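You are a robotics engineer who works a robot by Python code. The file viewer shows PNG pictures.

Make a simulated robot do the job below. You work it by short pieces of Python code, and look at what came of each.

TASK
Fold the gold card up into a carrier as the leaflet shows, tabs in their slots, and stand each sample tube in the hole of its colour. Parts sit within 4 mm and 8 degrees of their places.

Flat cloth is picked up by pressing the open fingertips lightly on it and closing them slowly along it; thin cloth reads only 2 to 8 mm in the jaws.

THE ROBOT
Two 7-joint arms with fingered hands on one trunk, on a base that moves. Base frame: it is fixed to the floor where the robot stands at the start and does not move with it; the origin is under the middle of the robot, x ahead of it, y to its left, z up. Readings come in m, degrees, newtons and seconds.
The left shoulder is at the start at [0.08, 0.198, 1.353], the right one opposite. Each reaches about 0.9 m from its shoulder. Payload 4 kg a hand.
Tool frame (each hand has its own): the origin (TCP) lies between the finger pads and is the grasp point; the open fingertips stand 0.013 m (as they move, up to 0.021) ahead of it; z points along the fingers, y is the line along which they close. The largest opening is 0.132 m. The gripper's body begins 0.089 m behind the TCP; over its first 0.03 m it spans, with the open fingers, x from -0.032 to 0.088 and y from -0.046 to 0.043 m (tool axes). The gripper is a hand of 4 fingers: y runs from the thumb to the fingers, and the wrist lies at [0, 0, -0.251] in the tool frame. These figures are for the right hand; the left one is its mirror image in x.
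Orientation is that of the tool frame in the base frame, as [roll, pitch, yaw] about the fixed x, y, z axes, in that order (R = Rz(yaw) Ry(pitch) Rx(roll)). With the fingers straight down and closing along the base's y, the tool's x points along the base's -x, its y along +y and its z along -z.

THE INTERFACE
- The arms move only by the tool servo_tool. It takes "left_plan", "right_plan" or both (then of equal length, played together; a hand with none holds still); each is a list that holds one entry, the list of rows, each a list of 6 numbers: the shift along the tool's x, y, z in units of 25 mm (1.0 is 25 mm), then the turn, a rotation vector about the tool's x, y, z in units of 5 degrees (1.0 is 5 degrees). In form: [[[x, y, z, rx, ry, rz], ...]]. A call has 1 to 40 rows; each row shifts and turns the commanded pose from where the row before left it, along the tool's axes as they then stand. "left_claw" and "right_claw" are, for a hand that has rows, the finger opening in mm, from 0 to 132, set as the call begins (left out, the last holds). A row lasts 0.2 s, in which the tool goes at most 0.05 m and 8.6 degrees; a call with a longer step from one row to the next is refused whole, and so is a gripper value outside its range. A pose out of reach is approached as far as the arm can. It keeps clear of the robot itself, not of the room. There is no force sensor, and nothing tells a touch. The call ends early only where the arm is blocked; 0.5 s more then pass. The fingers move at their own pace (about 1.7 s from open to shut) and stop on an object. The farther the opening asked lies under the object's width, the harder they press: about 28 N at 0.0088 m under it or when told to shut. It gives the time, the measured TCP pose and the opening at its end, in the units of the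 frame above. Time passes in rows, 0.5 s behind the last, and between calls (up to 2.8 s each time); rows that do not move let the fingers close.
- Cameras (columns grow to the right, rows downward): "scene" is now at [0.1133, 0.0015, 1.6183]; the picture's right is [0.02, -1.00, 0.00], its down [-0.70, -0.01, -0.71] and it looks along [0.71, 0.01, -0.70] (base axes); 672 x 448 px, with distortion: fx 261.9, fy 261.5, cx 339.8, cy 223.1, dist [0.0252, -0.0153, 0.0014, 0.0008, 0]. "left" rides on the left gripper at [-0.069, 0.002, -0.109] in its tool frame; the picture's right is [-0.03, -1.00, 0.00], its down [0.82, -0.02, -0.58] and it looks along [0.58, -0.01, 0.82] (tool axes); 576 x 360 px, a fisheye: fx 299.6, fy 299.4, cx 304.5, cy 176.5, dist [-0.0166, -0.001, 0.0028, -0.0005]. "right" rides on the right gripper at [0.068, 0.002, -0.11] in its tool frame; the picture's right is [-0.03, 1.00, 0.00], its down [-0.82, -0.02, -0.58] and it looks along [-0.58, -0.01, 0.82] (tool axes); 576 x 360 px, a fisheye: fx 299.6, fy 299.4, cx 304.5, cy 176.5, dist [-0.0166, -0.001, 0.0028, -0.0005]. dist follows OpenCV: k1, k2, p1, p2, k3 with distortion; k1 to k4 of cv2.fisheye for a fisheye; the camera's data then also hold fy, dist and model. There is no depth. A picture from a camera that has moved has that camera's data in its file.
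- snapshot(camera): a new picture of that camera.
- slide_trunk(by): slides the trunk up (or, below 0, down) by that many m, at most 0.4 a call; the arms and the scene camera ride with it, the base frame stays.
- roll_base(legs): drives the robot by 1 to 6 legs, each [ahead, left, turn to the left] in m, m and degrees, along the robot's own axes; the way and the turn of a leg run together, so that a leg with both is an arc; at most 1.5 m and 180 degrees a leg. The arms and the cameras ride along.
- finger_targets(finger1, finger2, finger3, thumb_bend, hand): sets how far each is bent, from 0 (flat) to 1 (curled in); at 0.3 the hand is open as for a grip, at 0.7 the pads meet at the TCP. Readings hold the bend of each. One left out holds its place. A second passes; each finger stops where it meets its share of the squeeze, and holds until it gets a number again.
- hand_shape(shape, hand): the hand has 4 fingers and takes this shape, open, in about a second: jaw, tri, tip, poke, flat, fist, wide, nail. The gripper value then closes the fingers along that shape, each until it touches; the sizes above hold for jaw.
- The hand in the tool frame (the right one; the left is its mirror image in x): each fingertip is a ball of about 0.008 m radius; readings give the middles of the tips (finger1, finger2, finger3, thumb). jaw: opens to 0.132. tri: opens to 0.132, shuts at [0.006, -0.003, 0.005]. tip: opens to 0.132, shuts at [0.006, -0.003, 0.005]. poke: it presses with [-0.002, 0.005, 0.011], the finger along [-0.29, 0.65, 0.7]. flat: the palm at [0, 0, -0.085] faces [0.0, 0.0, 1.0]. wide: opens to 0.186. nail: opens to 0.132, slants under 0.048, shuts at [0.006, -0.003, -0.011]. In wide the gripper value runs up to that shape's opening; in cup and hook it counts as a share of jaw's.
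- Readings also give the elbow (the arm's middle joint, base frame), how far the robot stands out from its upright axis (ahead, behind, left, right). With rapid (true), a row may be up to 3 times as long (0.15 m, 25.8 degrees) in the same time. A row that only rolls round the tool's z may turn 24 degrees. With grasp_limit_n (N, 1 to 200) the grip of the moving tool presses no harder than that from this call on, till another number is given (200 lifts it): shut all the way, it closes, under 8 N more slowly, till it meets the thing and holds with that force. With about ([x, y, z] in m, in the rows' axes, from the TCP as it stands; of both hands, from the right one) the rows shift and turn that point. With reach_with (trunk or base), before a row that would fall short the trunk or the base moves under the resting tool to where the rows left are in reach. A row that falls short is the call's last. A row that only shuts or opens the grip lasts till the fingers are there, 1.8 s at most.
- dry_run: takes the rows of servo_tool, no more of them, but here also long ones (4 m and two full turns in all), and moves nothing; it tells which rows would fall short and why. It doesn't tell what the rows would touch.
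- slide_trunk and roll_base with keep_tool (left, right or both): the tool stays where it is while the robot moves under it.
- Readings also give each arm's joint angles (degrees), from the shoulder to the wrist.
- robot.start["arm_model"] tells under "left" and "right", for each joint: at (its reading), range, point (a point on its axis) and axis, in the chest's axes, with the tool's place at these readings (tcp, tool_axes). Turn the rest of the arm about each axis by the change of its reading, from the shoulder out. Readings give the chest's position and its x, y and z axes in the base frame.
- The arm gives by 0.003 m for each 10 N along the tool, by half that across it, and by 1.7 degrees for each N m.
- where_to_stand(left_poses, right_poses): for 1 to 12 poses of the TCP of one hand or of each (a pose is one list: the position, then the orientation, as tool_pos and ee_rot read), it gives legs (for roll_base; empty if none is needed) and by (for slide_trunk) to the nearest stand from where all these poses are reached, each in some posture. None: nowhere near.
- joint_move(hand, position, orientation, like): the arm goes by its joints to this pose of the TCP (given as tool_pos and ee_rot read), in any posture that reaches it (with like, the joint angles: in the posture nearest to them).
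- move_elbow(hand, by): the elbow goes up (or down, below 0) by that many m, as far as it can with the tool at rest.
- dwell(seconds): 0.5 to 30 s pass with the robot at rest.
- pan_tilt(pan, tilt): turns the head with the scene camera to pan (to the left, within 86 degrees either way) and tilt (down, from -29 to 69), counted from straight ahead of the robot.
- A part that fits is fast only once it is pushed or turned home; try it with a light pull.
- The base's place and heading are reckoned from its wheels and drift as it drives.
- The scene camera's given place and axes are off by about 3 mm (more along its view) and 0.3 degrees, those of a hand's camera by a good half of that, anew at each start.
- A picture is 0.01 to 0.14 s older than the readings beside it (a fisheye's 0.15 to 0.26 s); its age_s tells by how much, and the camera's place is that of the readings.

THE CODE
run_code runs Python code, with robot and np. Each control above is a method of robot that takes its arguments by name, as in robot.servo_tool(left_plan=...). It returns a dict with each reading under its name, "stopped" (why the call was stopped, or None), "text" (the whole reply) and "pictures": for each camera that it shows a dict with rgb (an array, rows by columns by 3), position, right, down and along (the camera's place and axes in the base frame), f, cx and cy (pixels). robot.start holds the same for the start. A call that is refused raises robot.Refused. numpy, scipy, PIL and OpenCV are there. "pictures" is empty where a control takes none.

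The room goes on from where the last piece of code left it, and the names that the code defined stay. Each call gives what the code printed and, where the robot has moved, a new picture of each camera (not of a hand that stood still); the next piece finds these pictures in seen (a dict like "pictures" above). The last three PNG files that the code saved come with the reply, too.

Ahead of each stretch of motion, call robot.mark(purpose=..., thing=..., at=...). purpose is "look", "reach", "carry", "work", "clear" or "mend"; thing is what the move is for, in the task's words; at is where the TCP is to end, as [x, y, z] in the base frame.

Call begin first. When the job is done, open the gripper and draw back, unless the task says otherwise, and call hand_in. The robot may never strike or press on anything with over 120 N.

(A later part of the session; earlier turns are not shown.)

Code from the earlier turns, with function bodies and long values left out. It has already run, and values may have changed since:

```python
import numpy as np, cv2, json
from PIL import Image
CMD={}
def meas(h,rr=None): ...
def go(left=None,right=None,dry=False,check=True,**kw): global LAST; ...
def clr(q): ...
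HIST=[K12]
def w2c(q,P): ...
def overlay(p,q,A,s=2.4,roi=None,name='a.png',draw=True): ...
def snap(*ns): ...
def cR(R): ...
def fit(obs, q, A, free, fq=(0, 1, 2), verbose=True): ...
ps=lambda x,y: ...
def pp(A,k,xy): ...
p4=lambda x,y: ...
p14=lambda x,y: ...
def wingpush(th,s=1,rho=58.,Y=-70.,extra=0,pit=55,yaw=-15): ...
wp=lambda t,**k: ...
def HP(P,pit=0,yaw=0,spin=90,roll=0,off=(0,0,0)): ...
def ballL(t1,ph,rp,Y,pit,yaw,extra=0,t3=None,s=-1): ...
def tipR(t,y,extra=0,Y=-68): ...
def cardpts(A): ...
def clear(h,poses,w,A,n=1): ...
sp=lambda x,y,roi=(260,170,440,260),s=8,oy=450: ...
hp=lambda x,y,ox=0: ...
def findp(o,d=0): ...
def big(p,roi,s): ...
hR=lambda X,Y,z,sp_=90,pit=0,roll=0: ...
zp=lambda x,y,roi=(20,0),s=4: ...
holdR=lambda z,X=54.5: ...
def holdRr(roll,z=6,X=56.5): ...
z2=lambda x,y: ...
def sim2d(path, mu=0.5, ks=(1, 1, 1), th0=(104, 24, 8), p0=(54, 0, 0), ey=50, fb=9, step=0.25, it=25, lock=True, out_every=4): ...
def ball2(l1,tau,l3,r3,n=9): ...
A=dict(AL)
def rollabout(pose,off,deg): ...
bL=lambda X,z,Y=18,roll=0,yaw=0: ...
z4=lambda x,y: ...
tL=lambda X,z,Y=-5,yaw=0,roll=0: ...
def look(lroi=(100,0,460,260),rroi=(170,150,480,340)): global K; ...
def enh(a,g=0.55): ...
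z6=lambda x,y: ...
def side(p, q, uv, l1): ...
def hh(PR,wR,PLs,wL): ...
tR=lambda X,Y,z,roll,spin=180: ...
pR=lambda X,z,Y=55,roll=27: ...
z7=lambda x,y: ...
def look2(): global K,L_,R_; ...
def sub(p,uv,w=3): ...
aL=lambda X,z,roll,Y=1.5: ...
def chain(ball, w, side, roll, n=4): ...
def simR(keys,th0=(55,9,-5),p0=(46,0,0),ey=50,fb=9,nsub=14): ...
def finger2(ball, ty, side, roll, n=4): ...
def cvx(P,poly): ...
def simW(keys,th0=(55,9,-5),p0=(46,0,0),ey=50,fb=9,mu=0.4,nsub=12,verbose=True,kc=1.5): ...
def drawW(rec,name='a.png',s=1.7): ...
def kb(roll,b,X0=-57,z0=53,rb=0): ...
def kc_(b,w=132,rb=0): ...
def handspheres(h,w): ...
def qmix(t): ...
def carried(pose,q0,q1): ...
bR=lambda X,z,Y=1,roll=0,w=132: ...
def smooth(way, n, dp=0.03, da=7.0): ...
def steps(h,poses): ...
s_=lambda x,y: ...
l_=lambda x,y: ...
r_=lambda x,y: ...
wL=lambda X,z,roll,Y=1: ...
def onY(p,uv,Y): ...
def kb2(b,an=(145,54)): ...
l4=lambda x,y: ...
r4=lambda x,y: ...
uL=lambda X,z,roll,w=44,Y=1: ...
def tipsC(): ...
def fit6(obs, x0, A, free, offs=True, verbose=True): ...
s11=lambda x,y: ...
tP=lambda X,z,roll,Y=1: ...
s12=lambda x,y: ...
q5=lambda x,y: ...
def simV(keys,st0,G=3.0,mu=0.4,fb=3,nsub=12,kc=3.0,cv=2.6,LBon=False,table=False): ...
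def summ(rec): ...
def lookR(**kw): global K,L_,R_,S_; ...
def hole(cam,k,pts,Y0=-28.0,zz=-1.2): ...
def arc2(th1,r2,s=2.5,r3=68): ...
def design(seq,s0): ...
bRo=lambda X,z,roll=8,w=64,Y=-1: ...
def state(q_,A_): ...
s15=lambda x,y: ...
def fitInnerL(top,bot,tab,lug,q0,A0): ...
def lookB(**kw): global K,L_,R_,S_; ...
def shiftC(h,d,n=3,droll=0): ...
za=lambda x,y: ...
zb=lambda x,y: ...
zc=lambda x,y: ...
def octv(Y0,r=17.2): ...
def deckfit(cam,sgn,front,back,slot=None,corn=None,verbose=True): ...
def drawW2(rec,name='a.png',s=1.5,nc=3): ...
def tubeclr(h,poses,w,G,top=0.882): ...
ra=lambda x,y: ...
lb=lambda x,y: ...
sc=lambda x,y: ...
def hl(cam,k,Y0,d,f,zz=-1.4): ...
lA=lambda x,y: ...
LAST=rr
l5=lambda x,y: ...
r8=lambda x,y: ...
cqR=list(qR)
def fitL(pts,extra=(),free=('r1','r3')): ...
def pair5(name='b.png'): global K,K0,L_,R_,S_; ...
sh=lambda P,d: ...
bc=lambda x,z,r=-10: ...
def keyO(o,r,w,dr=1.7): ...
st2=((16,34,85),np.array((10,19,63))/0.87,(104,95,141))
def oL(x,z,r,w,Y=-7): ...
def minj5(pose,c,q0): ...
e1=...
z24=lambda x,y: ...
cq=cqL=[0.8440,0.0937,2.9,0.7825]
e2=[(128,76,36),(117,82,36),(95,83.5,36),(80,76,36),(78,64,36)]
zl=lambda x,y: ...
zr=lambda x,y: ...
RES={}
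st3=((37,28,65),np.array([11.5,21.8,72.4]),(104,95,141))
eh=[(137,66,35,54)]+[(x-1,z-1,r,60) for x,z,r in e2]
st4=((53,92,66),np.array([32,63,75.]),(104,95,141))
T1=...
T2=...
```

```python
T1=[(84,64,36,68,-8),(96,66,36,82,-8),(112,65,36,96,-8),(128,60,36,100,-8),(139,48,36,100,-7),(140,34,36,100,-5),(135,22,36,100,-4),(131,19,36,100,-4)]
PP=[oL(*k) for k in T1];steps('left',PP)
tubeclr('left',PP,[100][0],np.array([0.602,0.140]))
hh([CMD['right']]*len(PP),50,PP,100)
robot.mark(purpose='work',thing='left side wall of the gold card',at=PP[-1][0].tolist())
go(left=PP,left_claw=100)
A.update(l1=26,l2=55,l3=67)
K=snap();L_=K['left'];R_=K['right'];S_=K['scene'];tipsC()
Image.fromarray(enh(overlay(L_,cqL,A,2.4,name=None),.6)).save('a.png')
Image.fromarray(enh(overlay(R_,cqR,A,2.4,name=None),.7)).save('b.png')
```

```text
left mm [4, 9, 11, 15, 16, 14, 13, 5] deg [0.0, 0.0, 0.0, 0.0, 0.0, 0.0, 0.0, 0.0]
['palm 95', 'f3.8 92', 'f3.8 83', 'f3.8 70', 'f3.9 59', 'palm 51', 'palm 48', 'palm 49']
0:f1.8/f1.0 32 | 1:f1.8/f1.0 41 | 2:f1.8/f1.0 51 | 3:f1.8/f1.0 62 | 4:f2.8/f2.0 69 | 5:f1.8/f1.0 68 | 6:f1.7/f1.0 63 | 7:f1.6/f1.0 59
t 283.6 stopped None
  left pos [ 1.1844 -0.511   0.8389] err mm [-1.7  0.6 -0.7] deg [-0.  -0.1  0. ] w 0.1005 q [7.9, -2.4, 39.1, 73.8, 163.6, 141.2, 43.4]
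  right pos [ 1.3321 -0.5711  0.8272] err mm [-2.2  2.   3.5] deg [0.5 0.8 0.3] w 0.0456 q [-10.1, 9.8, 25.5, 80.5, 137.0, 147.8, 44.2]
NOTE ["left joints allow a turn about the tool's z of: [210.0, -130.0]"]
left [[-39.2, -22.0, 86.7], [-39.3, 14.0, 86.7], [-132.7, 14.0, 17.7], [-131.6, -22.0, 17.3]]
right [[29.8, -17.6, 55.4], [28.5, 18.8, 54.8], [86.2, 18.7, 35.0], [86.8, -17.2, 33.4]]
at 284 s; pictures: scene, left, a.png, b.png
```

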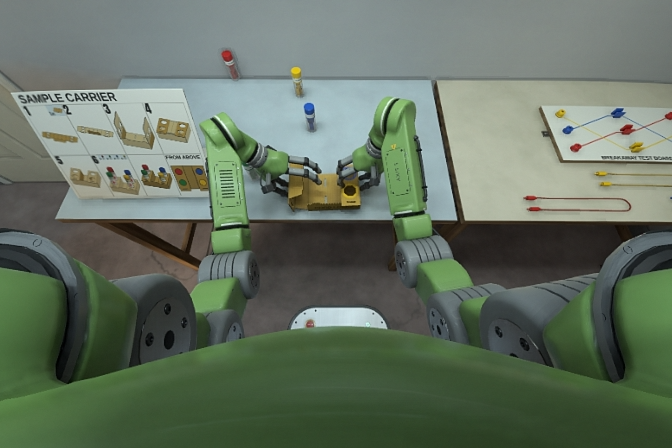

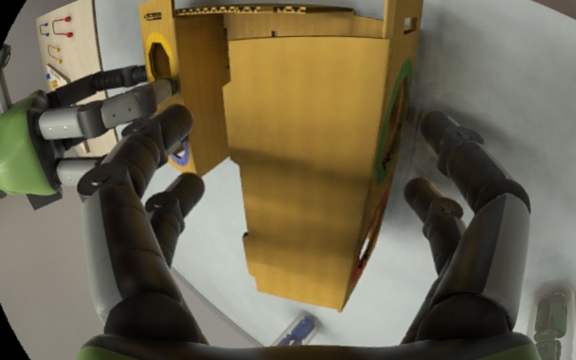

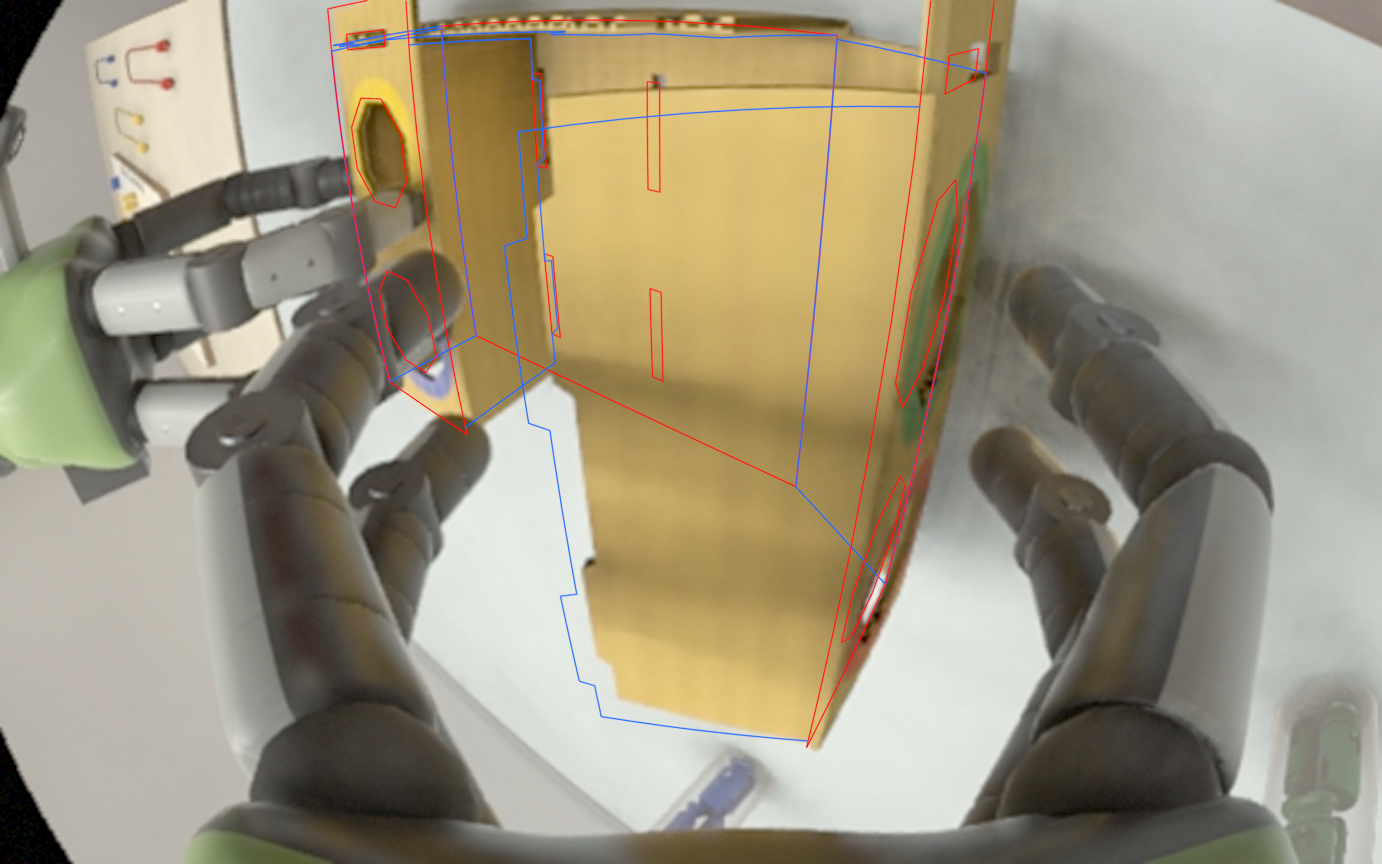

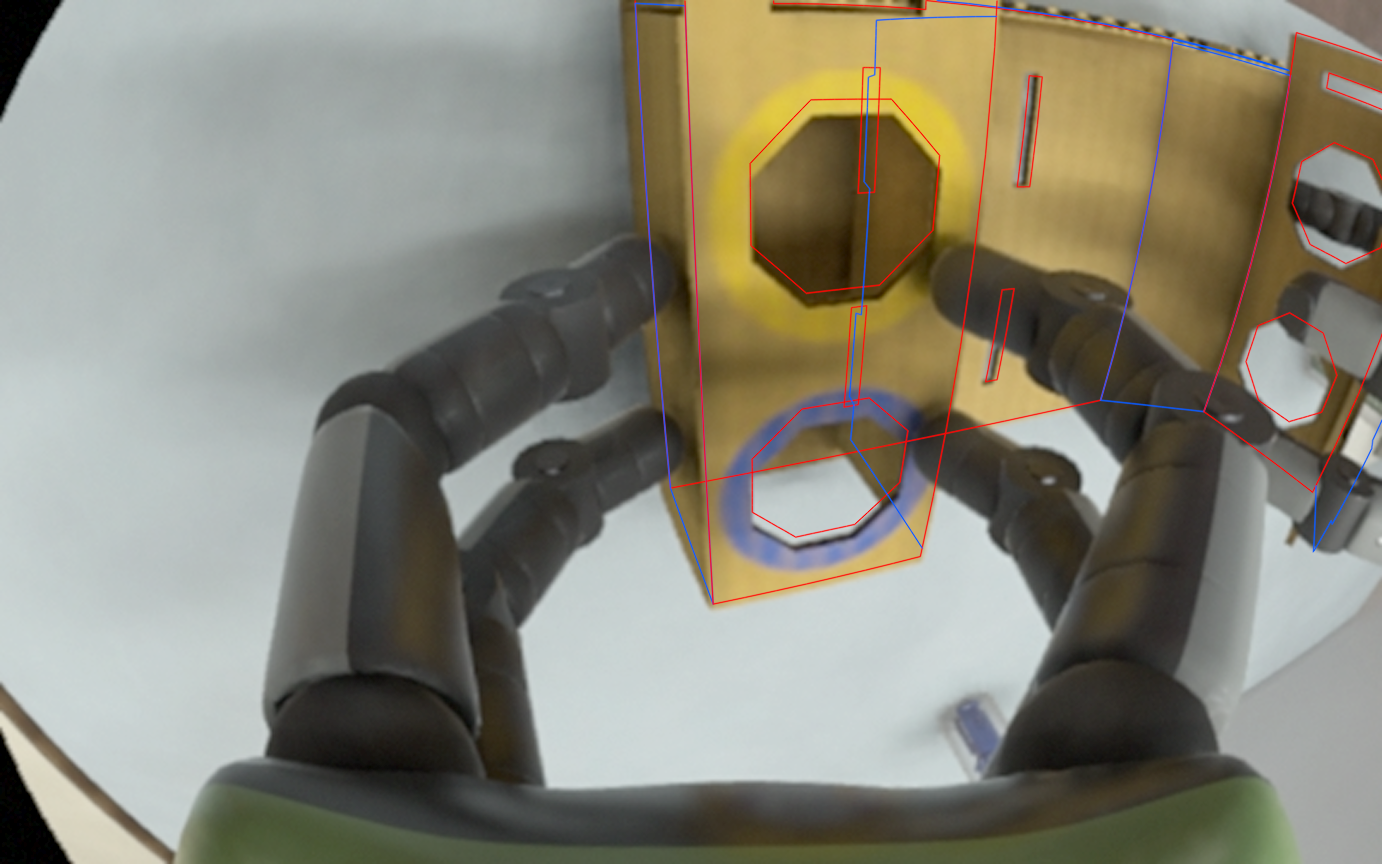

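```python
oL_=[(L_,'l3',(43.5,-58,-1.3),z24(548,98)),(L_,'l3',(0,-62.5,-1.3),z24(934,95)),(L_,'l3',(43.5,57,-1.3),z24(617,698)),(L_,'l2',(53.7,63.5,-1.3),z24(818,749)),
(L_,'l3',(43.5,-45,-1.3),z24(553,195)),(L_,'l3',(43.5,17,-1.3),z24(596,566)),(L_,'base',(-21.8,-46.5,1.4),z24(652,74)),(L_,'base',(-26.2,-46.5,1.4),z24(666,74)),(L_,'base',(21.8,-46.5,1.4),z24(546,68)),
(L_,'l2',(13.5,-67.5,-1.3),z24(993,41)),(L_,'l2',(39.5,-62.5,-1.3),z24(970,82))]
q,A2=fit(oL_,cqL,A,['l1','l2','l3'])
print(pp(A2,'l2',np.array([[0,0],[53.7,0]])),pp(A2,'l3',np.array([[46.5,0]])))
T,R=meas('left');print(w2c(q,T+np.array(LAST['left_fingertips'])@R.T).round(1))
T1=[(132,17.5,36,100),(123,16,36,100),(117,22,36,100),(110,30,36,100),(101,36,36,100),(92,39,33,80),(84.5,40,30,62)]
for s5 in(((26,54,64),np.array([30,62,73.5]),(104,95,141)),((22,56,64),np.array([25,64,73.5]),(104,95,141))):
    st,rec=simV([keyO((x,z),r,w) for x,z,r,w in T1],s5,mu=1,nsub=10);summ(rec)
```

```text
[0.8409 0.0914 3.028  0.7825] {'e': 89.0, 'r1': 91.0, 'r2': 88.0, 'r3': 93.0, 'l1': 29.5, 'l2': 50.6, 'l3': 81.3} res [[-0.2, 1.8], [1.4, -1.0], [-1.3, -3.1], [0.4, 3.8], [0.3, 4.0], [-1.3, -1.5], [-0.0, 0.4], [-0.5, 0.9], [-1.0, -0.1], [1.2, -1.4], [-0.3, -0.0]]
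[[-115.553    0.      21.821]
 [-124.736    0.      74.73 ]] [[-80.6547   0.      89.5319]]
[[ -36.1  -19.8   86.7]
 [ -36.    16.2   86.7]
 [-129.4   16.4   17.7]
 [-128.4  -19.6   17.3]]
  b [29. 84.] th [27. 54. 64.] hinge [125.  73.] tip [ 87. 100.] [(13, 0, 44, 0.3)]
  b [23. 90.] th [38. 54. 64.] hinge [110.  81.] tip [ 67. 100.] [(13, 1, 0, 1.0)]
  b [16. 98.] th [52. 54. 64.] hinge [90. 86.] tip [44. 95.] [(13, 0, 43, 1.8)]
  b [  7. 104.] th [66. 54. 64.] hinge [68. 87.] tip [22. 84.] [(13, 0, 42, 2.3)]
  b [11. 91.] th [79. 54. 64.] hinge [49. 83.] tip [ 4. 69.] [(13, 0, 41, 2.5)]
  b [17. 79.] th [90. 54. 64.] hinge [34. 76.] tip [-7. 54.] [(13, 0, 40, 2.7)]
  b [29. 84.] th [27. 56. 64.] hinge [124.  73.] tip [85. 99.] [(13, 1, 0, 1.6)]
  b [23. 90.] th [38. 56. 64.] hinge [108.  81.] tip [65. 98.] [(13, 1, 0, 1.3)]
  b [16. 98.] th [52. 56. 64.] hinge [88. 86.] tip [42. 93.] [(13, 0, 43, 2.0)]
  b [  7. 104.] th [66. 56. 64.] hinge [67. 86.] tip [20. 81.] [(13, 0, 42, 2.3)]
  b [11. 91.] th [79. 56. 64.] hinge [47. 82.] tip [ 3. 66.] [(13, 0, 41, 2.5)]
  b [17. 79.] th [90. 56. 64.] hinge [33. 75.] tip [-8. 52.] [(13, 0, 40, 2.7)]
at 284 s; pictures: none, as the robot has not moved
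```

```python
cq=cqL=[0.8425,0.0925,2.9,0.7825]
YC=-2
TA=[(125,16,36,100,-2),(120,18,36,100,-2),(116,23,36,100,-2),(111,28,36,100,-2),(105,33,35,100,-2),(102,35,35,100,-2)]
TB=[(98,36.5,33,86,-2),(92,38,31,72,-2),(87.5,39,30,62,-2),(87.5,39,30,62,-2)]
PA=[oL(*k) for k in TA];PB=[oL(*k) for k in TB];steps('left',PA+PB)
hh([CMD['right']]*len(PA),50,PA,100);hh([CMD['right']]*len(PB),50,PB,[100,86,72,62])
go(left=PA+PB,dry=True)
robot.mark(purpose='work',thing='left side wall of the gold card',at=PB[-1][0].tolist())
go(left=PA,left_claw=100)
go(left=PB,left_claw=62)
A.update(l1=85,l2=54,l3=72)
K=snap();L_=K['left'];R_=K['right'];S_=K['scene'];tipsC()
Image.fromarray(enh(overlay(L_,cqL,A,2.4,name=None),.6)).save('a.png')
Image.fromarray(enh(overlay(R_,cqR,A,2.4,name=None),.7)).save('b.png')
Image.fromarray(enh(big(L_,(220,0,460,270),5),.6)).save('c.png')
```

```text
left mm [5, 5, 6, 7, 8, 4, 4, 4, 2, 0] deg [0.0, 0.0, 0.0, 0.0, 1.0, 0.0, 2.0, 2.0, 1.0, 0.0]
0:f1.6/f1.0 54 | 1:f1.6/f1.0 49 | 2:f1.7/f1.0 45 | 3:f2.8/f2.0 40 | 4:f2.8/f2.0 33 | 5:f2.8/f2.0 30
0:f1.8/f1.0 30 | 1:f1.6/f1.0 34 | 2:f1.6/f1.0 39 | 3:f2.5/f2.0 43
every row is in reach
left fingertips at the last pose, as now bent (base frame): [[1.253, -0.56, 0.869], [1.267, -0.527, 0.869], [1.175, -0.486, 0.811], [1.161, -0.519, 0.81]]
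t 285.3 stopped None
  left pos [ 1.2111 -0.5214  0.8541] err mm [-1.1  0.7 -0.8] deg [-0.1  0.1  0. ] w 0.1005 q [3.6, -1.1, 37.7, 77.2, 162.1, 141.9, 48.0]
  right pos [ 1.3319 -0.571   0.8271] err mm [-2.4  2.1  3.4] deg [0.5 0.8 0.3] w 0.0458 q [-10.1, 8.8, 27.4, 79.0, 137.8, 146.7, 44.9]
NOTE ["left joints allow a turn about the tool's z of: [220.0, -120.0]"]
t 286.6 stopped None
  left pos [ 1.2103 -0.5211  0.8415] err mm [-2.9  1.5 -3.8] deg [0.1 0.3 0.3] w 0.0288 q [1.1, -1.3, 38.1, 76.8, 156.9, 141.2, 48.8]
  right pos [ 1.3333 -0.5714  0.8291] err mm [-1.   1.7  5.4] deg [0.6 0.8 0.4] w 0.0452 q [-9.9, 8.7, 27.6, 79.1, 137.7, 147.0, 44.5]
NOTE ["left joints allow a turn about the tool's z of: [220.0, -120.0]"]
left [[-66.2, -20.6, 62.7], [-65.6, 15.8, 63.4], [-73.3, 16.4, 50.9], [-73.9, -20.8, 49.3]]
right [[33.3, -16.6, 56.4], [32.8, 19.6, 57.6], [89.8, 20.5, 36.6], [90.9, -15.8, 36.3]]
at 287 s; pictures: scene, left, a.png, b.png, c.png
```

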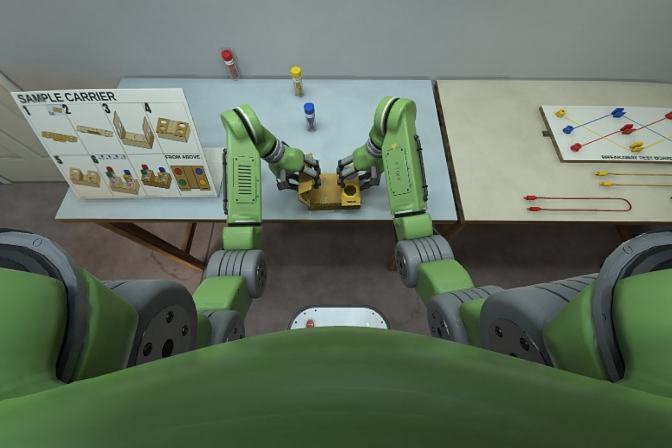

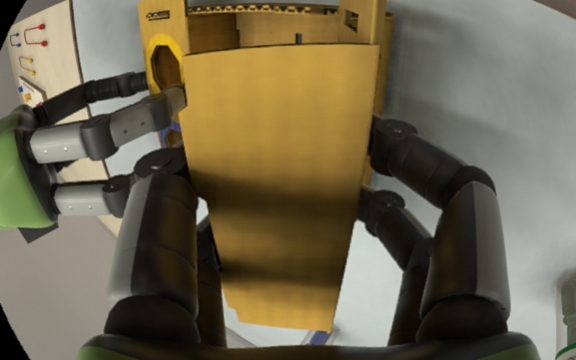

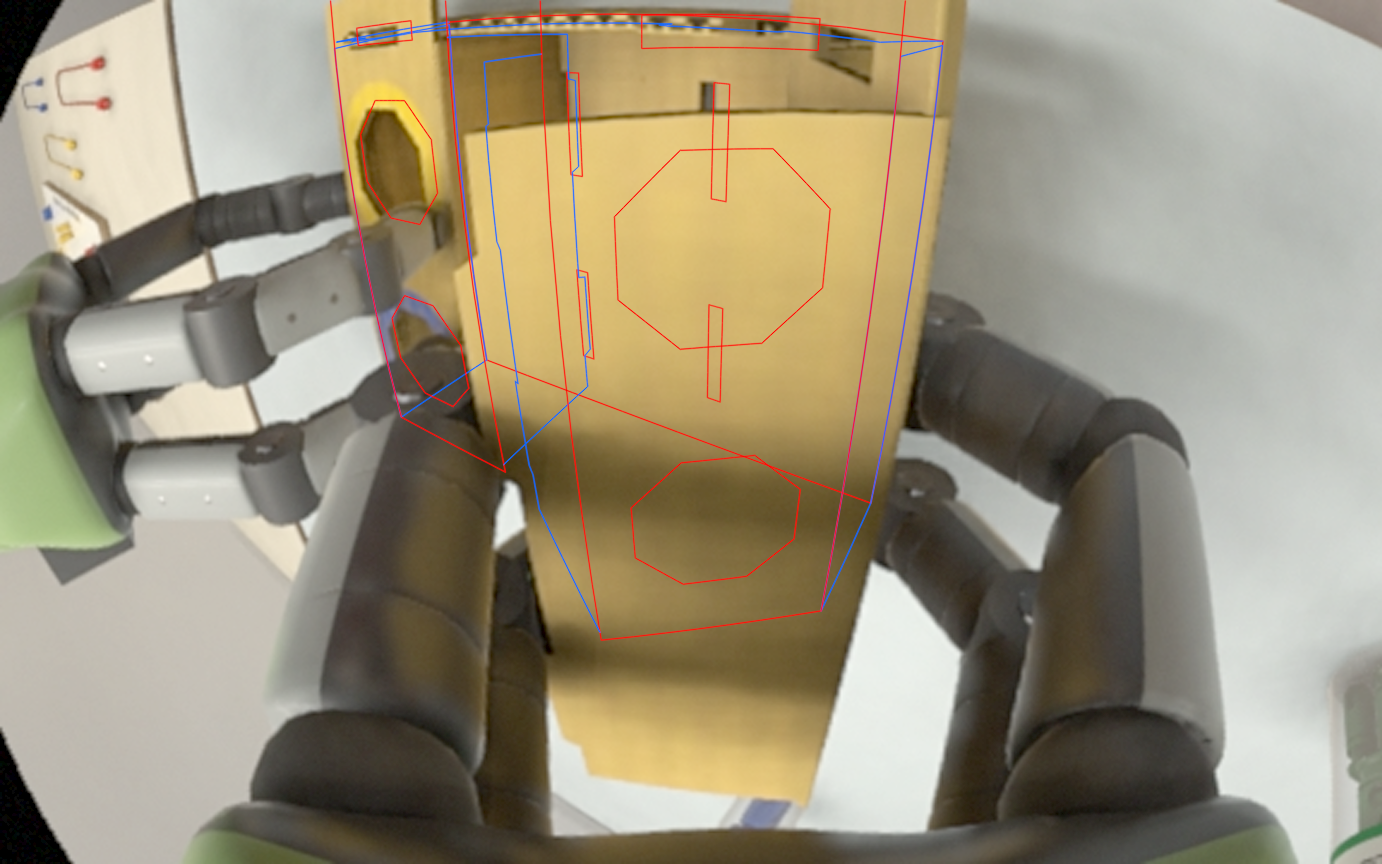

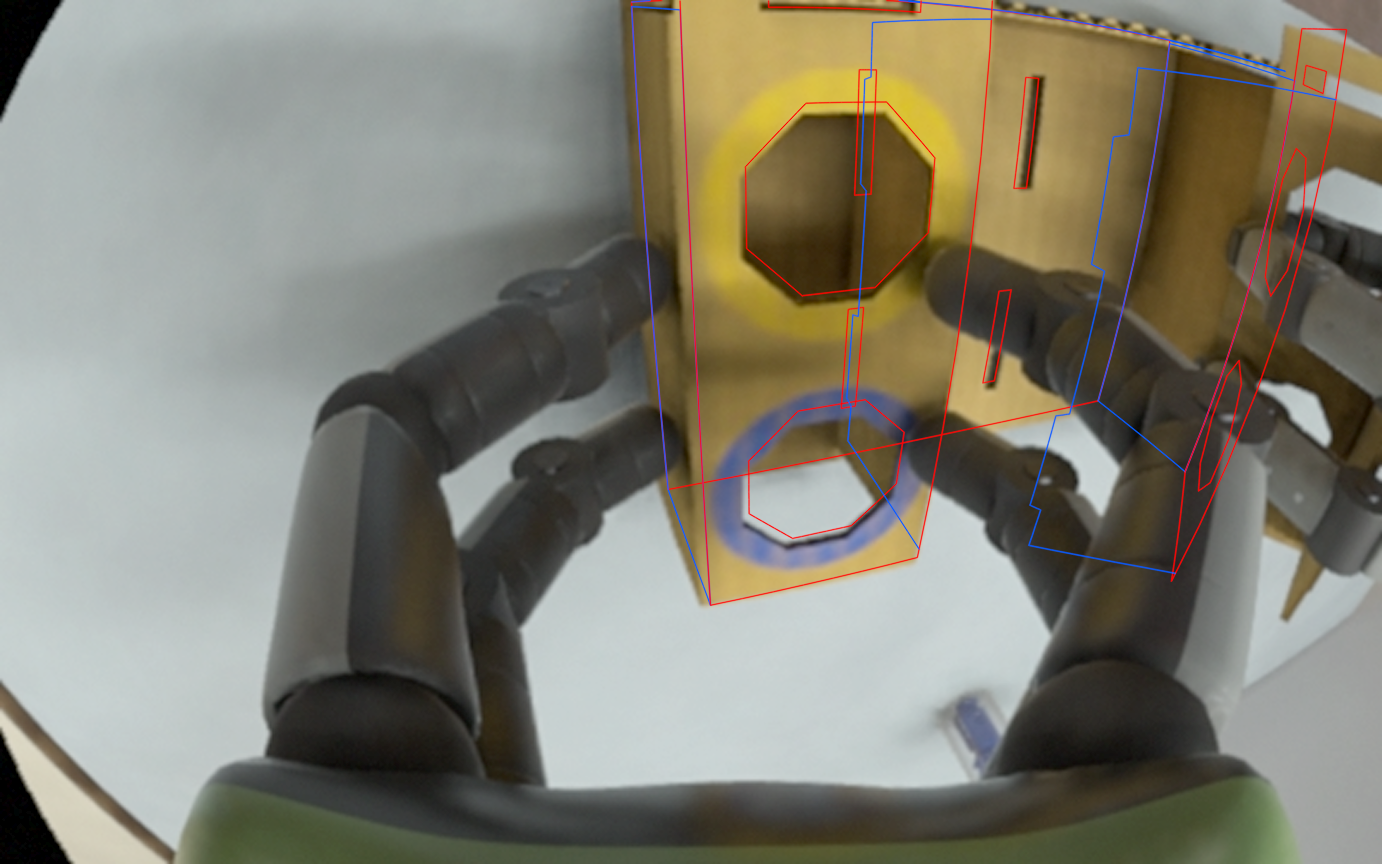

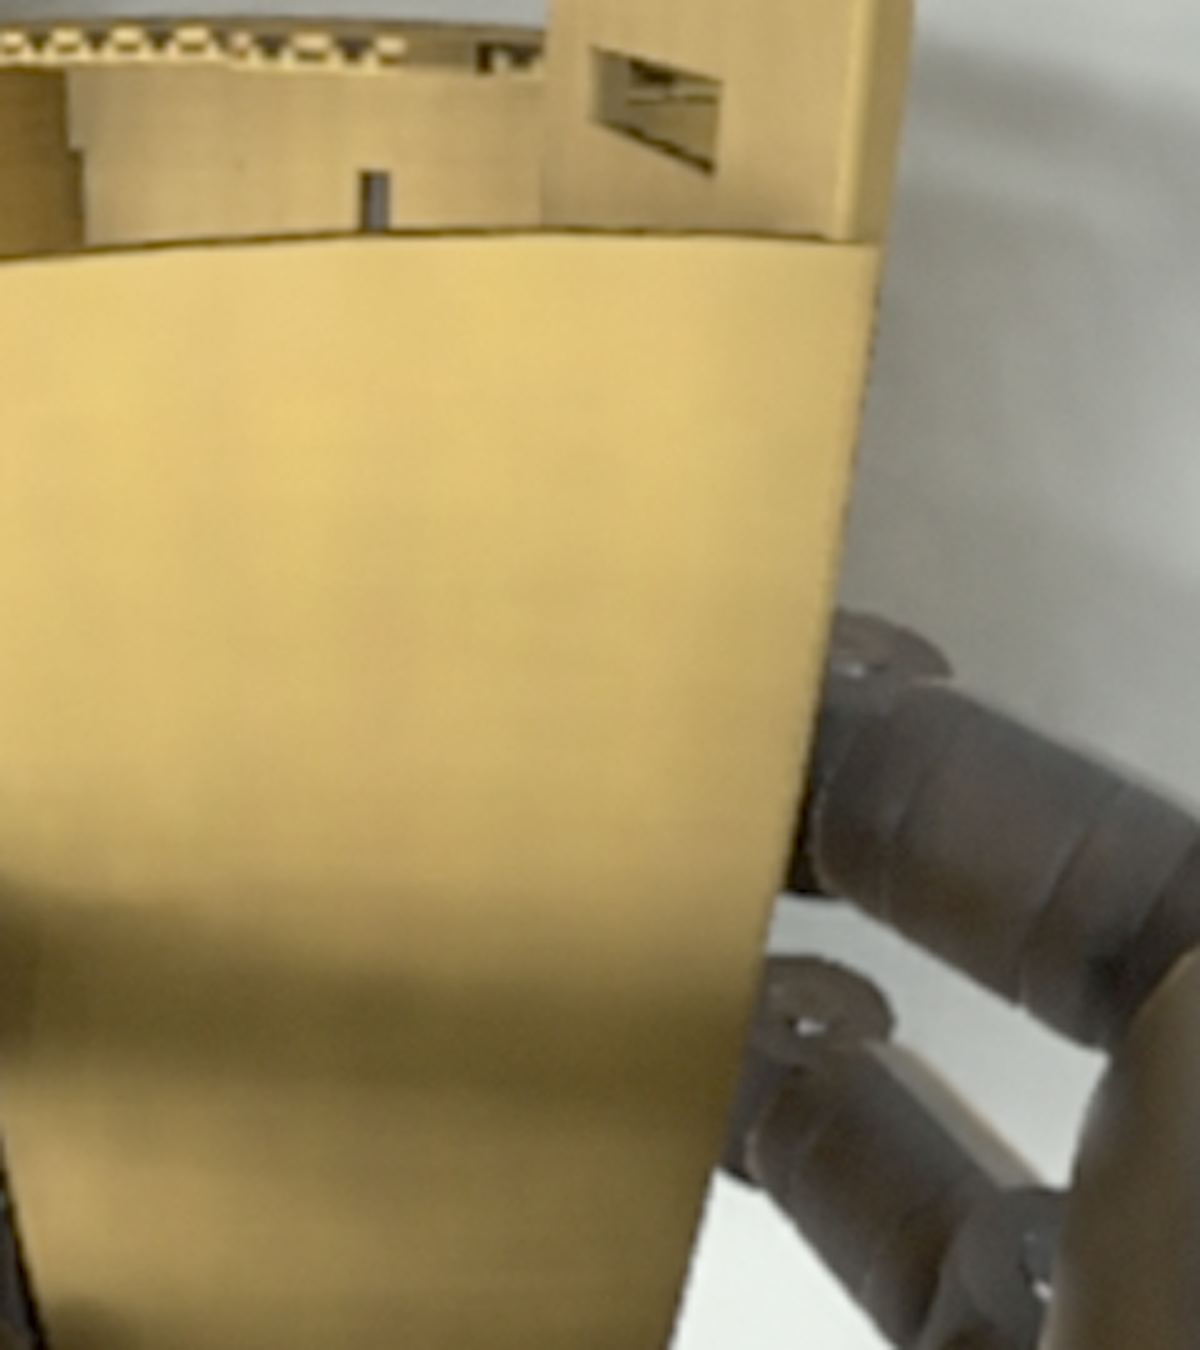

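```python
print(LAST['left_bend'],LAST['left_fingertips'],LAST['left_shape'],LAST['right_bend'])
zc=lambda x,y:((x+.5)/5-.5+220,(y+.5)/5-.5)
oL_=[(L_,'l3',(43.5,-58,-1.3),z24(465,133)),(L_,'l3',(0,-62.5,-1.3),zc(878,245)),(L_,'l3',(43.5,57,-1.3),z24(590,775)),(L_,'l2',(53.7,63.5,-1.3),z24(808,805)),
(L_,'l3',(43.5,-45,-1.3),z24(476,252)),(L_,'l3',(43.5,17,-1.3),z24(553,655)),(L_,'base',(-21.8,-46.5,1.4),zc(358,171)),(L_,'base',(-26.2,-46.5,1.4),zc(390,171)),(L_,'base',(21.8,-46.5,1.4),zc(85,150)),
(L_,'l2',(13.5,-67.5,1.3),zc(590,44)),(L_,'l2',(39.5,-67.5,1.3),zc(722,78)),(L_,'l2',(39.5,-62.5,1.3),zc(716,176)),(L_,'l2',(13.5,-62.5,1.3),zc(588,120))]
q,A2=fit(oL_,cqL,dict(A,l1=100,l2=-25,l3=70),['l1','l2','l3'])
print(pp(A2,'l2',np.array([[0,0],[53.7,0]])),pp(A2,'l3',np.array([[46.5,0]])))
T,R=meas('left');print(w2c(q,T+np.array(LAST['left_fingertips'])@R.T).round(1))
Image.fromarray(enh(overlay(L_,q,A2,2.4,name=None),.6)).save('a.png')
Image.fromarray(enh(overlay(R_,cqR,A2,4,roi=(300,0,576,300),name=None),.6)).save('b.png')
Image.fromarray(np.vstack([enh(big(k['scene'],(270,140,390,225),9),.7) for k in(HIST[-2],HIST[-1])])).save('c.png')
```

```text
[0.78, 0.78, 0.67, 0.6] [[-0.0188, -0.0041, -0.0066], [0.0176, -0.003, -0.0068], [0.0183, -0.0159, 0.0002], [-0.0189, -0.0174, 0.0012]] wide [0.5, 0.5, 0.63, 0.63]
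[0.8459 0.0928 2.7344 0.7825] {'e': 89.0, 'r1': 91.0, 'r2': 88.0, 'r3': 93.0, 'l1': 102.1, 'l2': -48.7, 'l3': 92.9} res [[0.4, 6.8], [-6.9, -4.7], [-2.0, -1.8], [-0.2, -14.2], [1.7, 9.3], [0.2, 0.1], [-0.2, 0.2], [-0.1, 0.9], [-1.1, 0.6], [3.5, 0.0], [0.2, 0.1], [-0.1, -2.0], [3.0, -1.7]]
[[-67.6831   0.      43.3092]
 [-99.6969   0.      86.4231]] [[-61.0285   0.     112.2496]]
[[-69.6 -21.   62.7]
 [-69.   15.4  63.4]
 [-76.8  16.1  50.9]
 [-77.2 -21.1  49.3]]
at 287 s; pictures: a.png, b.png, c.png
```

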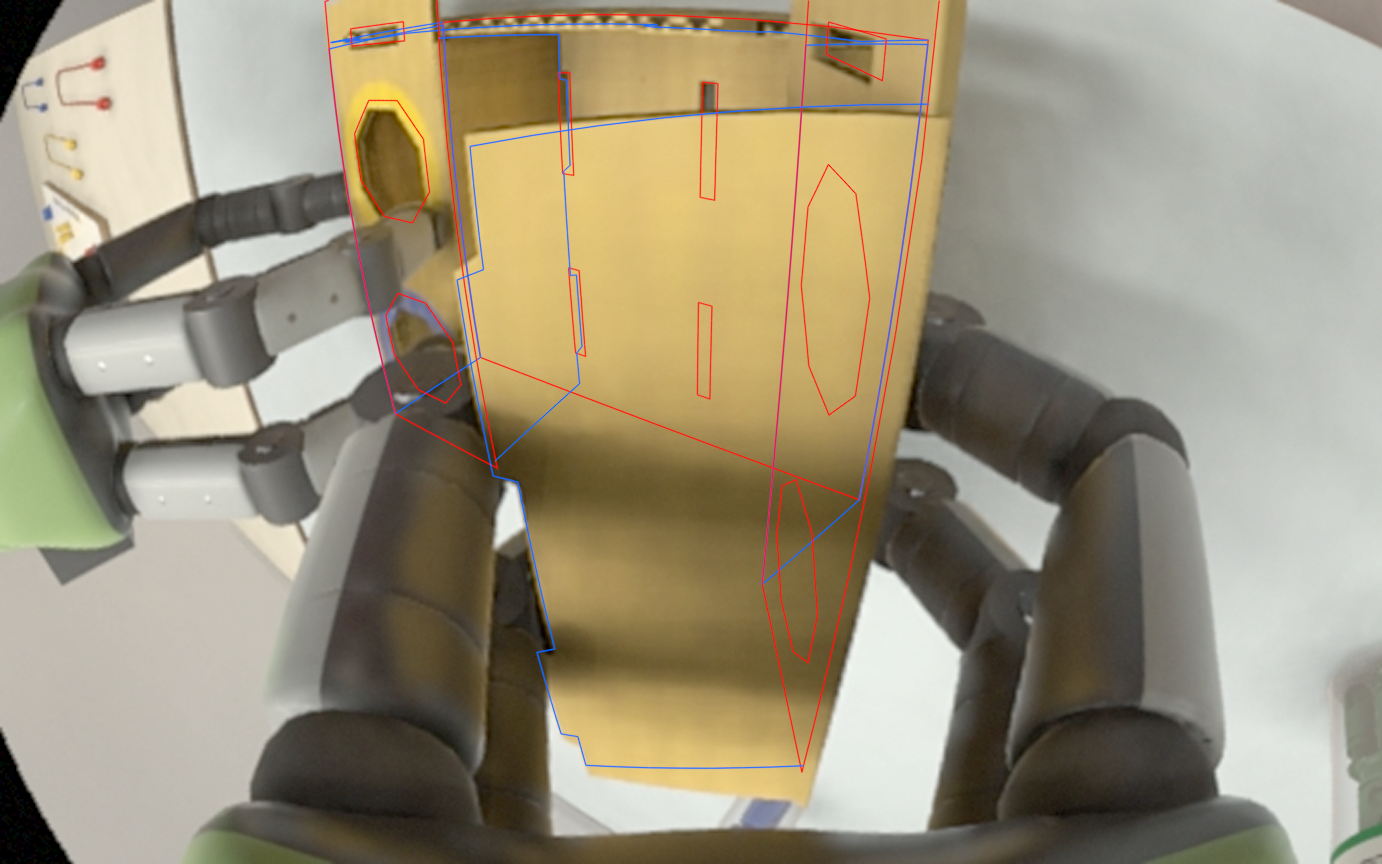

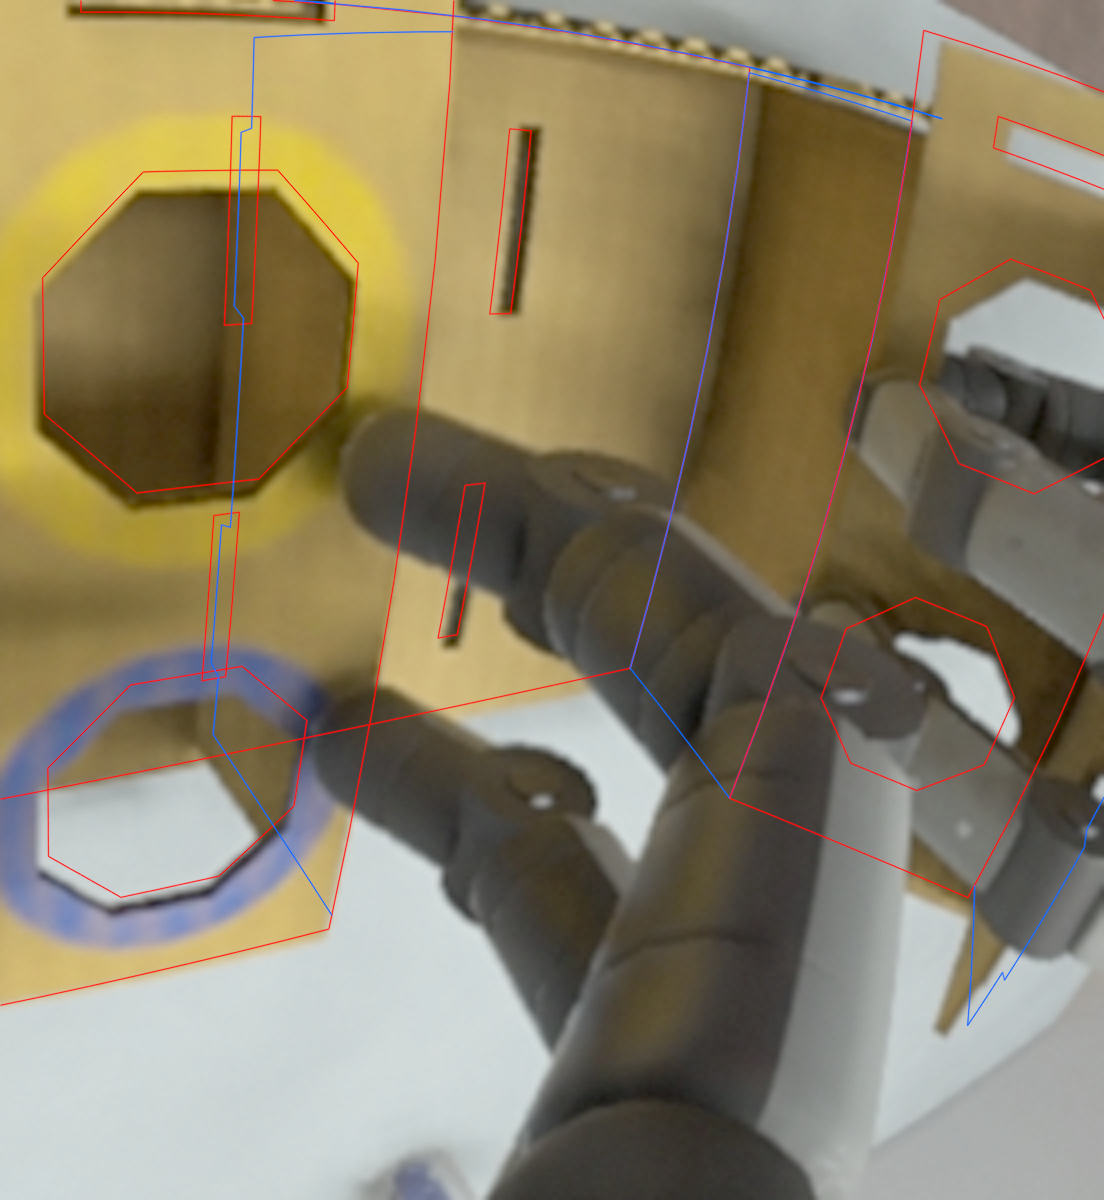

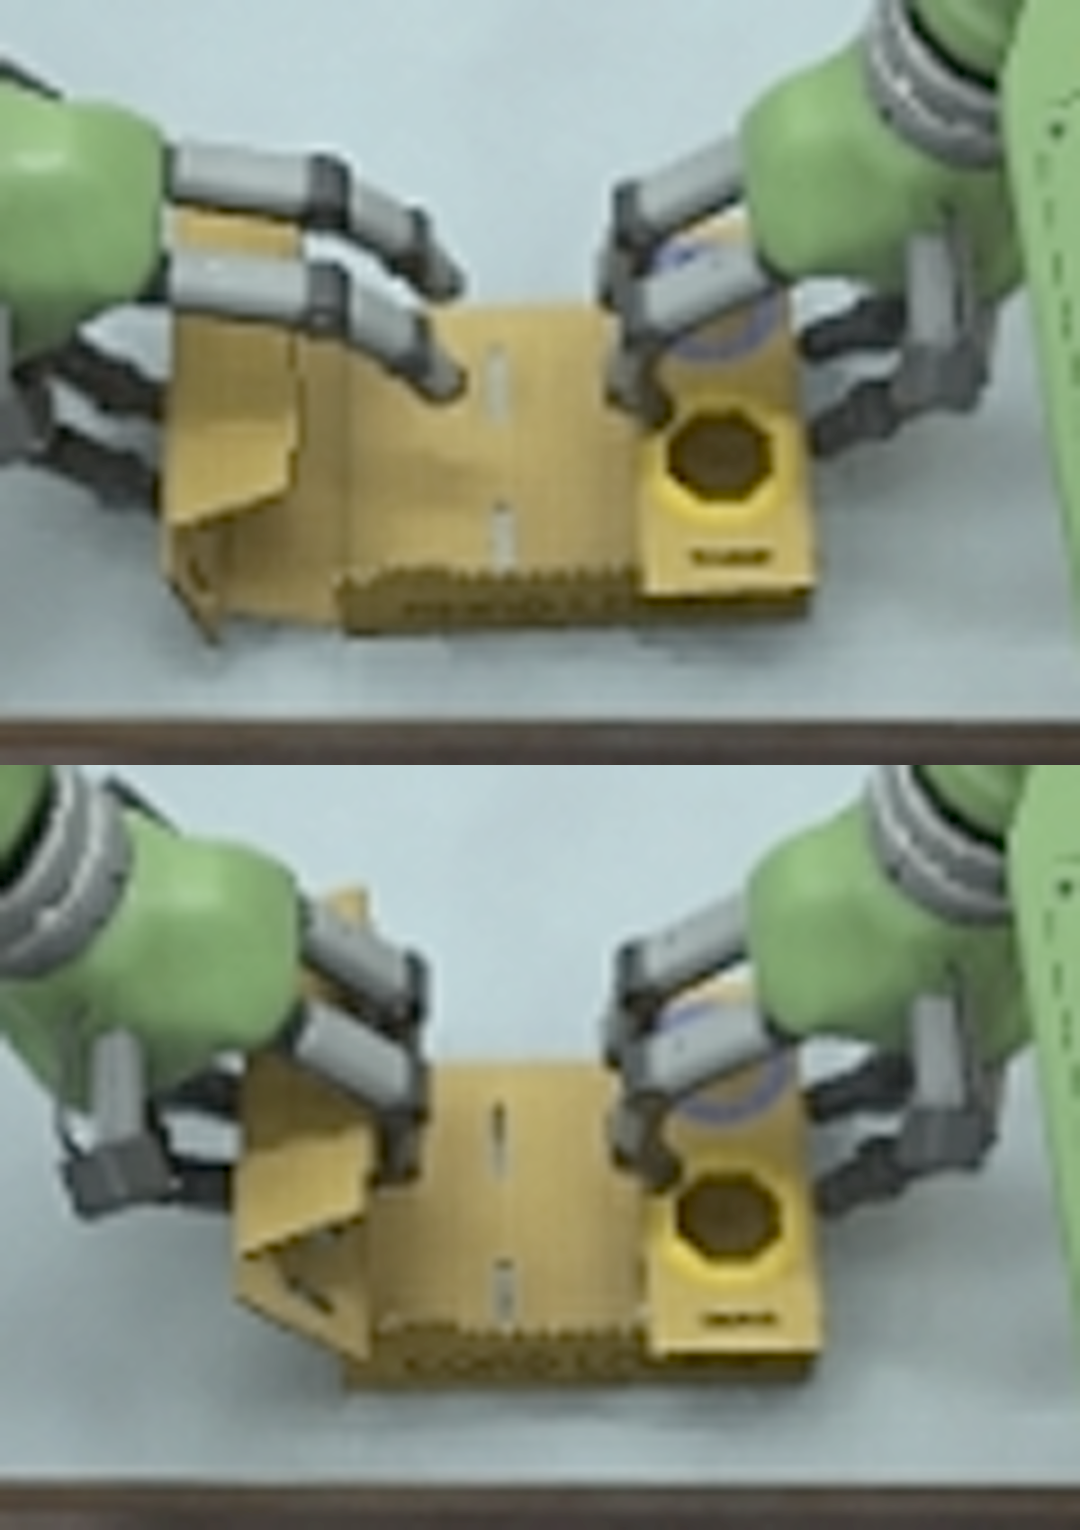

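```python
T,R=meas('left');print(w2c(cq,T),w2c(cq,CMD['left'][0]))
def keyT(t,r,yi,yo,dr=1.7):
    a=np.radians(r);ey=np.array([np.cos(a),-np.sin(a)]);ez=np.array([-np.sin(a),-np.cos(a)]);t=np.array(t,float)
    k=np.vstack([finger2(t-yi*ey+5*ez,yi,-1,r),finger2(t+yo*ey+5*ez,yo,1,r)]);k[:,2]-=dr;return k
R1=[(91,39,30),(105,44,31),(120,56,33),(134,68,35),(128,80,36),(110,90,36),(88,94,36),(68,93,36),(56,88,36)]
R2=[(56,80,36),(59,70,36),(60,62,36)]
R3=[(72,74,36),(88,78,36),(102,66,36),(107,52,36),(101,45,36),(92,46,36),(84.5,45,35)]
R4=[(84.5,42,30),(84.5,41,24),(84.5,40,18),(84.5,38,12),(84.5,35,7),(84.5,31,4),(85,26,2),(85.5,21,2)]
for p2 in(-20,-36):
    s6=((100,-48,80),np.array([73,p2,76.]),(104,95,141))
    keys=[keyT((56,59),30,8,17)]+[keyO((x,z),r,54) for x,z,r in R1+R2+R3+R4]
    st,rec=simV(keys,s6,mu=1,nsub=10);print(p2);summ(rec)
    if p2==-20: drawW2(rec,'a.png',s=0.85,nc=5)
```

```text
[-59.4858  -1.8034  59.    ] [-56.225   -2.      62.8301]
-20
  b [30. 74.] th [ 81. -14.  70.] hinge [106.  93.] tip [ 72. 125.] [(13, 0, 40, 0.9)]
  b [45. 80.] th [ 68. -15.  68.] hinge [126.  84.] tip [101. 124.] [(13, 1, 9, 0.1)]
  b [61. 94.] th [ 66. -15.  68.] hinge [129.  82.] tip [107. 123.] []
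  b [ 77. 108.] th [ 66. -16.  68.] hinge [130.  81.] tip [109. 123.] []
  b [ 71. 121.] th [ 70. -15.  67.] hinge [123.  86.] tip [ 98. 125.] [(13, 1, 51, 0.3)]
  b [ 53. 131.] th [79. -9. 67.] hinge [104.  94.] tip [ 69. 126.] [(13, 1, 52, 0.6)]
  b [ 31. 135.] th [90. -4. 67.] hinge [81. 98.] tip [ 39. 119.] [(13, 1, 50, 0.9)]
  b [ 11. 134.] th [100.   0.  67.] hinge [60. 96.] tip [ 14. 107.] [(13, 1, 48, 1.1)]
  b [ -1. 129.] th [107.   2.  67.] hinge [46. 93.] tip [-0. 96.] [(13, 1, 45, 1.2)]
  b [ -1. 121.] th [107.   7.  67.] hinge [43. 92.] tip [-4. 92.] [(13, 1, 37, 2.1)]
  b [  2. 111.] th [106.  10.  67.] hinge [41. 91.] tip [-6. 88.] [(13, 1, 27, 3.6)]
  b [  3. 103.] th [105.  23.  67.] hinge [33. 85.] tip [-12.  74.] [(13, 1, 18, 4.9)]
  b [ 15. 115.] th [97.  7. 67.] hinge [59. 96.] tip [ 13. 104.] [(13, 1, 29, 0.8)]
  b [ 31. 119.] th [85.  6. 69.] hinge [80. 98.] tip [ 36. 114.] [(13, 1, 33, 0.1)]
  b [ 45. 107.] th [76. -1. 68.] hinge [102.  95.] tip [ 65. 123.] [(13, 1, 25, 0.2)]
  b [50. 93.] th [71. -3. 68.] hinge [112.  91.] tip [ 79. 124.] []
  b [44. 86.] th [71. -3. 68.] hinge [112.  91.] tip [ 79. 124.] [(13, 1, 6, 0.3)]
  b [35. 87.] th [81. -6. 68.] hinge [98. 96.] tip [ 61. 124.] [(7, 2, 46, 0.5), (13, 1, 4, 1.5)]
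  b [27. 85.] th [ 90. -15.  70.] hinge [90. 96.] tip [ 52. 122.] [(7, 2, 46, 1.3), (13, 1, 2, 2.5)]
  b [24. 77.] th [ 90. -11.  77.] hinge [87. 97.] tip [ 45. 116.] [(7, 2, 46, 1.1), (13, 0, 42, 2.1)]
  b [21. 69.] th [90. -5. 81.] hinge [82. 98.] tip [ 37. 109.] [(7, 2, 46, 1.0), (13, 0, 41, 1.8)]
  b [18. 62.] th [90.  1. 83.] hinge [76. 98.] tip [ 30. 103.] [(7, 2, 46, 0.9), (13, 0, 40, 1.4)]
  b [16. 53.] th [90. -3. 69.] hinge [80. 98.] tip [ 37. 117.] [(13, 0, 38, 1.5)]
  b [15. 44.] th [90. -3. 68.] hinge [80. 98.] tip [ 38. 118.] [(13, 0, 35, 1.6)]
  b [15. 36.] th [90. -4. 68.] hinge [81. 98.] tip [ 39. 118.] [(13, 0, 31, 1.8)]
  b [15. 28.] th [89. -2. 68.] hinge [80. 98.] tip [ 38. 118.] [(13, 0, 26, 0.5), (23, 1, 53, 0.4)]
  b [16. 23.] th [88.  3. 67.] hinge [78. 98.] tip [ 35. 116.] [(12, 2, 46, 0.4), (24, 1, 53, 2.7)]
-36
  b [30. 74.] th [ 81. -28.  69.] hinge [117.  86.] tip [ 93. 126.] [(13, 0, 40, 0.9)]
  b [45. 80.] th [ 72. -27.  68.] hinge [128.  80.] tip [110. 123.] [(20, 2, 0, 0.2)]
  b [61. 94.] th [ 70. -27.  68.] hinge [132.  78.] tip [116. 121.] [(17, 1, 52, 0.1)]
  b [ 77. 108.] th [ 69. -28.  68.] hinge [133.  77.] tip [118. 121.] [(13, 1, 48, 0.2)]
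  b [ 71. 121.] th [ 75. -24.  67.] hinge [122.  85.] tip [100. 125.] [(13, 1, 53, 0.5)]
  b [ 53. 131.] th [ 84. -19.  67.] hinge [103.  93.] tip [ 71. 127.] [(13, 1, 53, 0.8)]
  b [ 31. 135.] th [ 95. -13.  67.] hinge [81. 97.] tip [ 41. 121.] [(13, 1, 51, 1.1)]
  b [ 11. 134.] th [105. -10.  67.] hinge [60. 96.] tip [ 16. 110.] [(13, 1, 49, 1.3)]
  b [ -1. 129.] th [108.   1.  67.] hinge [46. 93.] tip [ 0. 97.] [(13, 1, 45, 1.7)]
  b [ -1. 121.] th [107.   6.  67.] hinge [43. 92.] tip [-4. 92.] [(13, 1, 37, 2.4)]
  b [  2. 111.] th [106.  10.  67.] hinge [41. 91.] tip [-6. 88.] [(13, 1, 27, 3.6)]
  b [  3. 103.] th [105.  23.  67.] hinge [33. 85.] tip [-12.  74.] [(13, 1, 18, 5.0)]
  b [ 15. 115.] th [97.  7. 67.] hinge [59. 96.] tip [ 13. 104.] [(13, 1, 29, 0.8)]
  b [ 31. 119.] th [85.  6. 70.] hinge [80. 98.] tip [ 37. 114.] [(13, 1, 33, 0.1)]
  b [ 45. 107.] th [76. -1. 68.] hinge [102.  95.] tip [ 65. 123.] [(13, 1, 25, 0.1)]
  b [50. 93.] th [71. -3. 68.] hinge [111.  92.] tip [ 77. 124.] []
  b [44. 86.] th [71. -4. 67.] hinge [112.  91.] tip [ 79. 124.] []
  b [35. 87.] th [81. -6. 67.] hinge [97. 96.] tip [ 61. 124.] [(7, 2, 46, 0.5), (13, 1, 4, 1.4)]
  b [27. 85.] th [ 90. -15.  70.] hinge [90. 96.] tip [ 52. 122.] [(7, 2, 46, 1.2), (13, 1, 2, 2.5)]
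  b [24. 77.] th [ 90. -11.  77.] hinge [87. 97.] tip [ 45. 116.] [(7, 2, 46, 1.0), (13, 0, 42, 2.0)]
  b [21. 69.] th [90. -5. 80.] hinge [82. 98.] tip [ 37. 110.] [(7, 2, 46, 1.0), (13, 0, 41, 1.7)]
  b [18. 62.] th [90.  1. 83.] hinge [76. 98.] tip [ 30. 103.] [(7, 2, 46, 0.9), (13, 0, 40, 1.3)]
  b [16. 53.] th [90. -3. 69.] hinge [80. 98.] tip [ 38. 117.] [(13, 0, 38, 1.4)]
  b [15. 44.] th [90. -4. 68.] hinge [81. 98.] tip [ 39. 118.] [(13, 0, 35, 1.5)]
  b [15. 36.] th [90. -4. 68.] hinge [81. 98.] tip [ 39. 118.] [(13, 0, 31, 1.7)]
  b [15. 28.] th [89. -2. 68.] hinge [80. 98.] tip [ 38. 118.] [(13, 0, 26, 0.4), (23, 2, 0, 0.4)]
  b [16. 23.] th [88.  2. 67.] hinge [78. 98.] tip [ 35. 116.] [(12, 2, 46, 0.3), (24, 1, 53, 2.6)]
at 287 s; pictures: a.png
```

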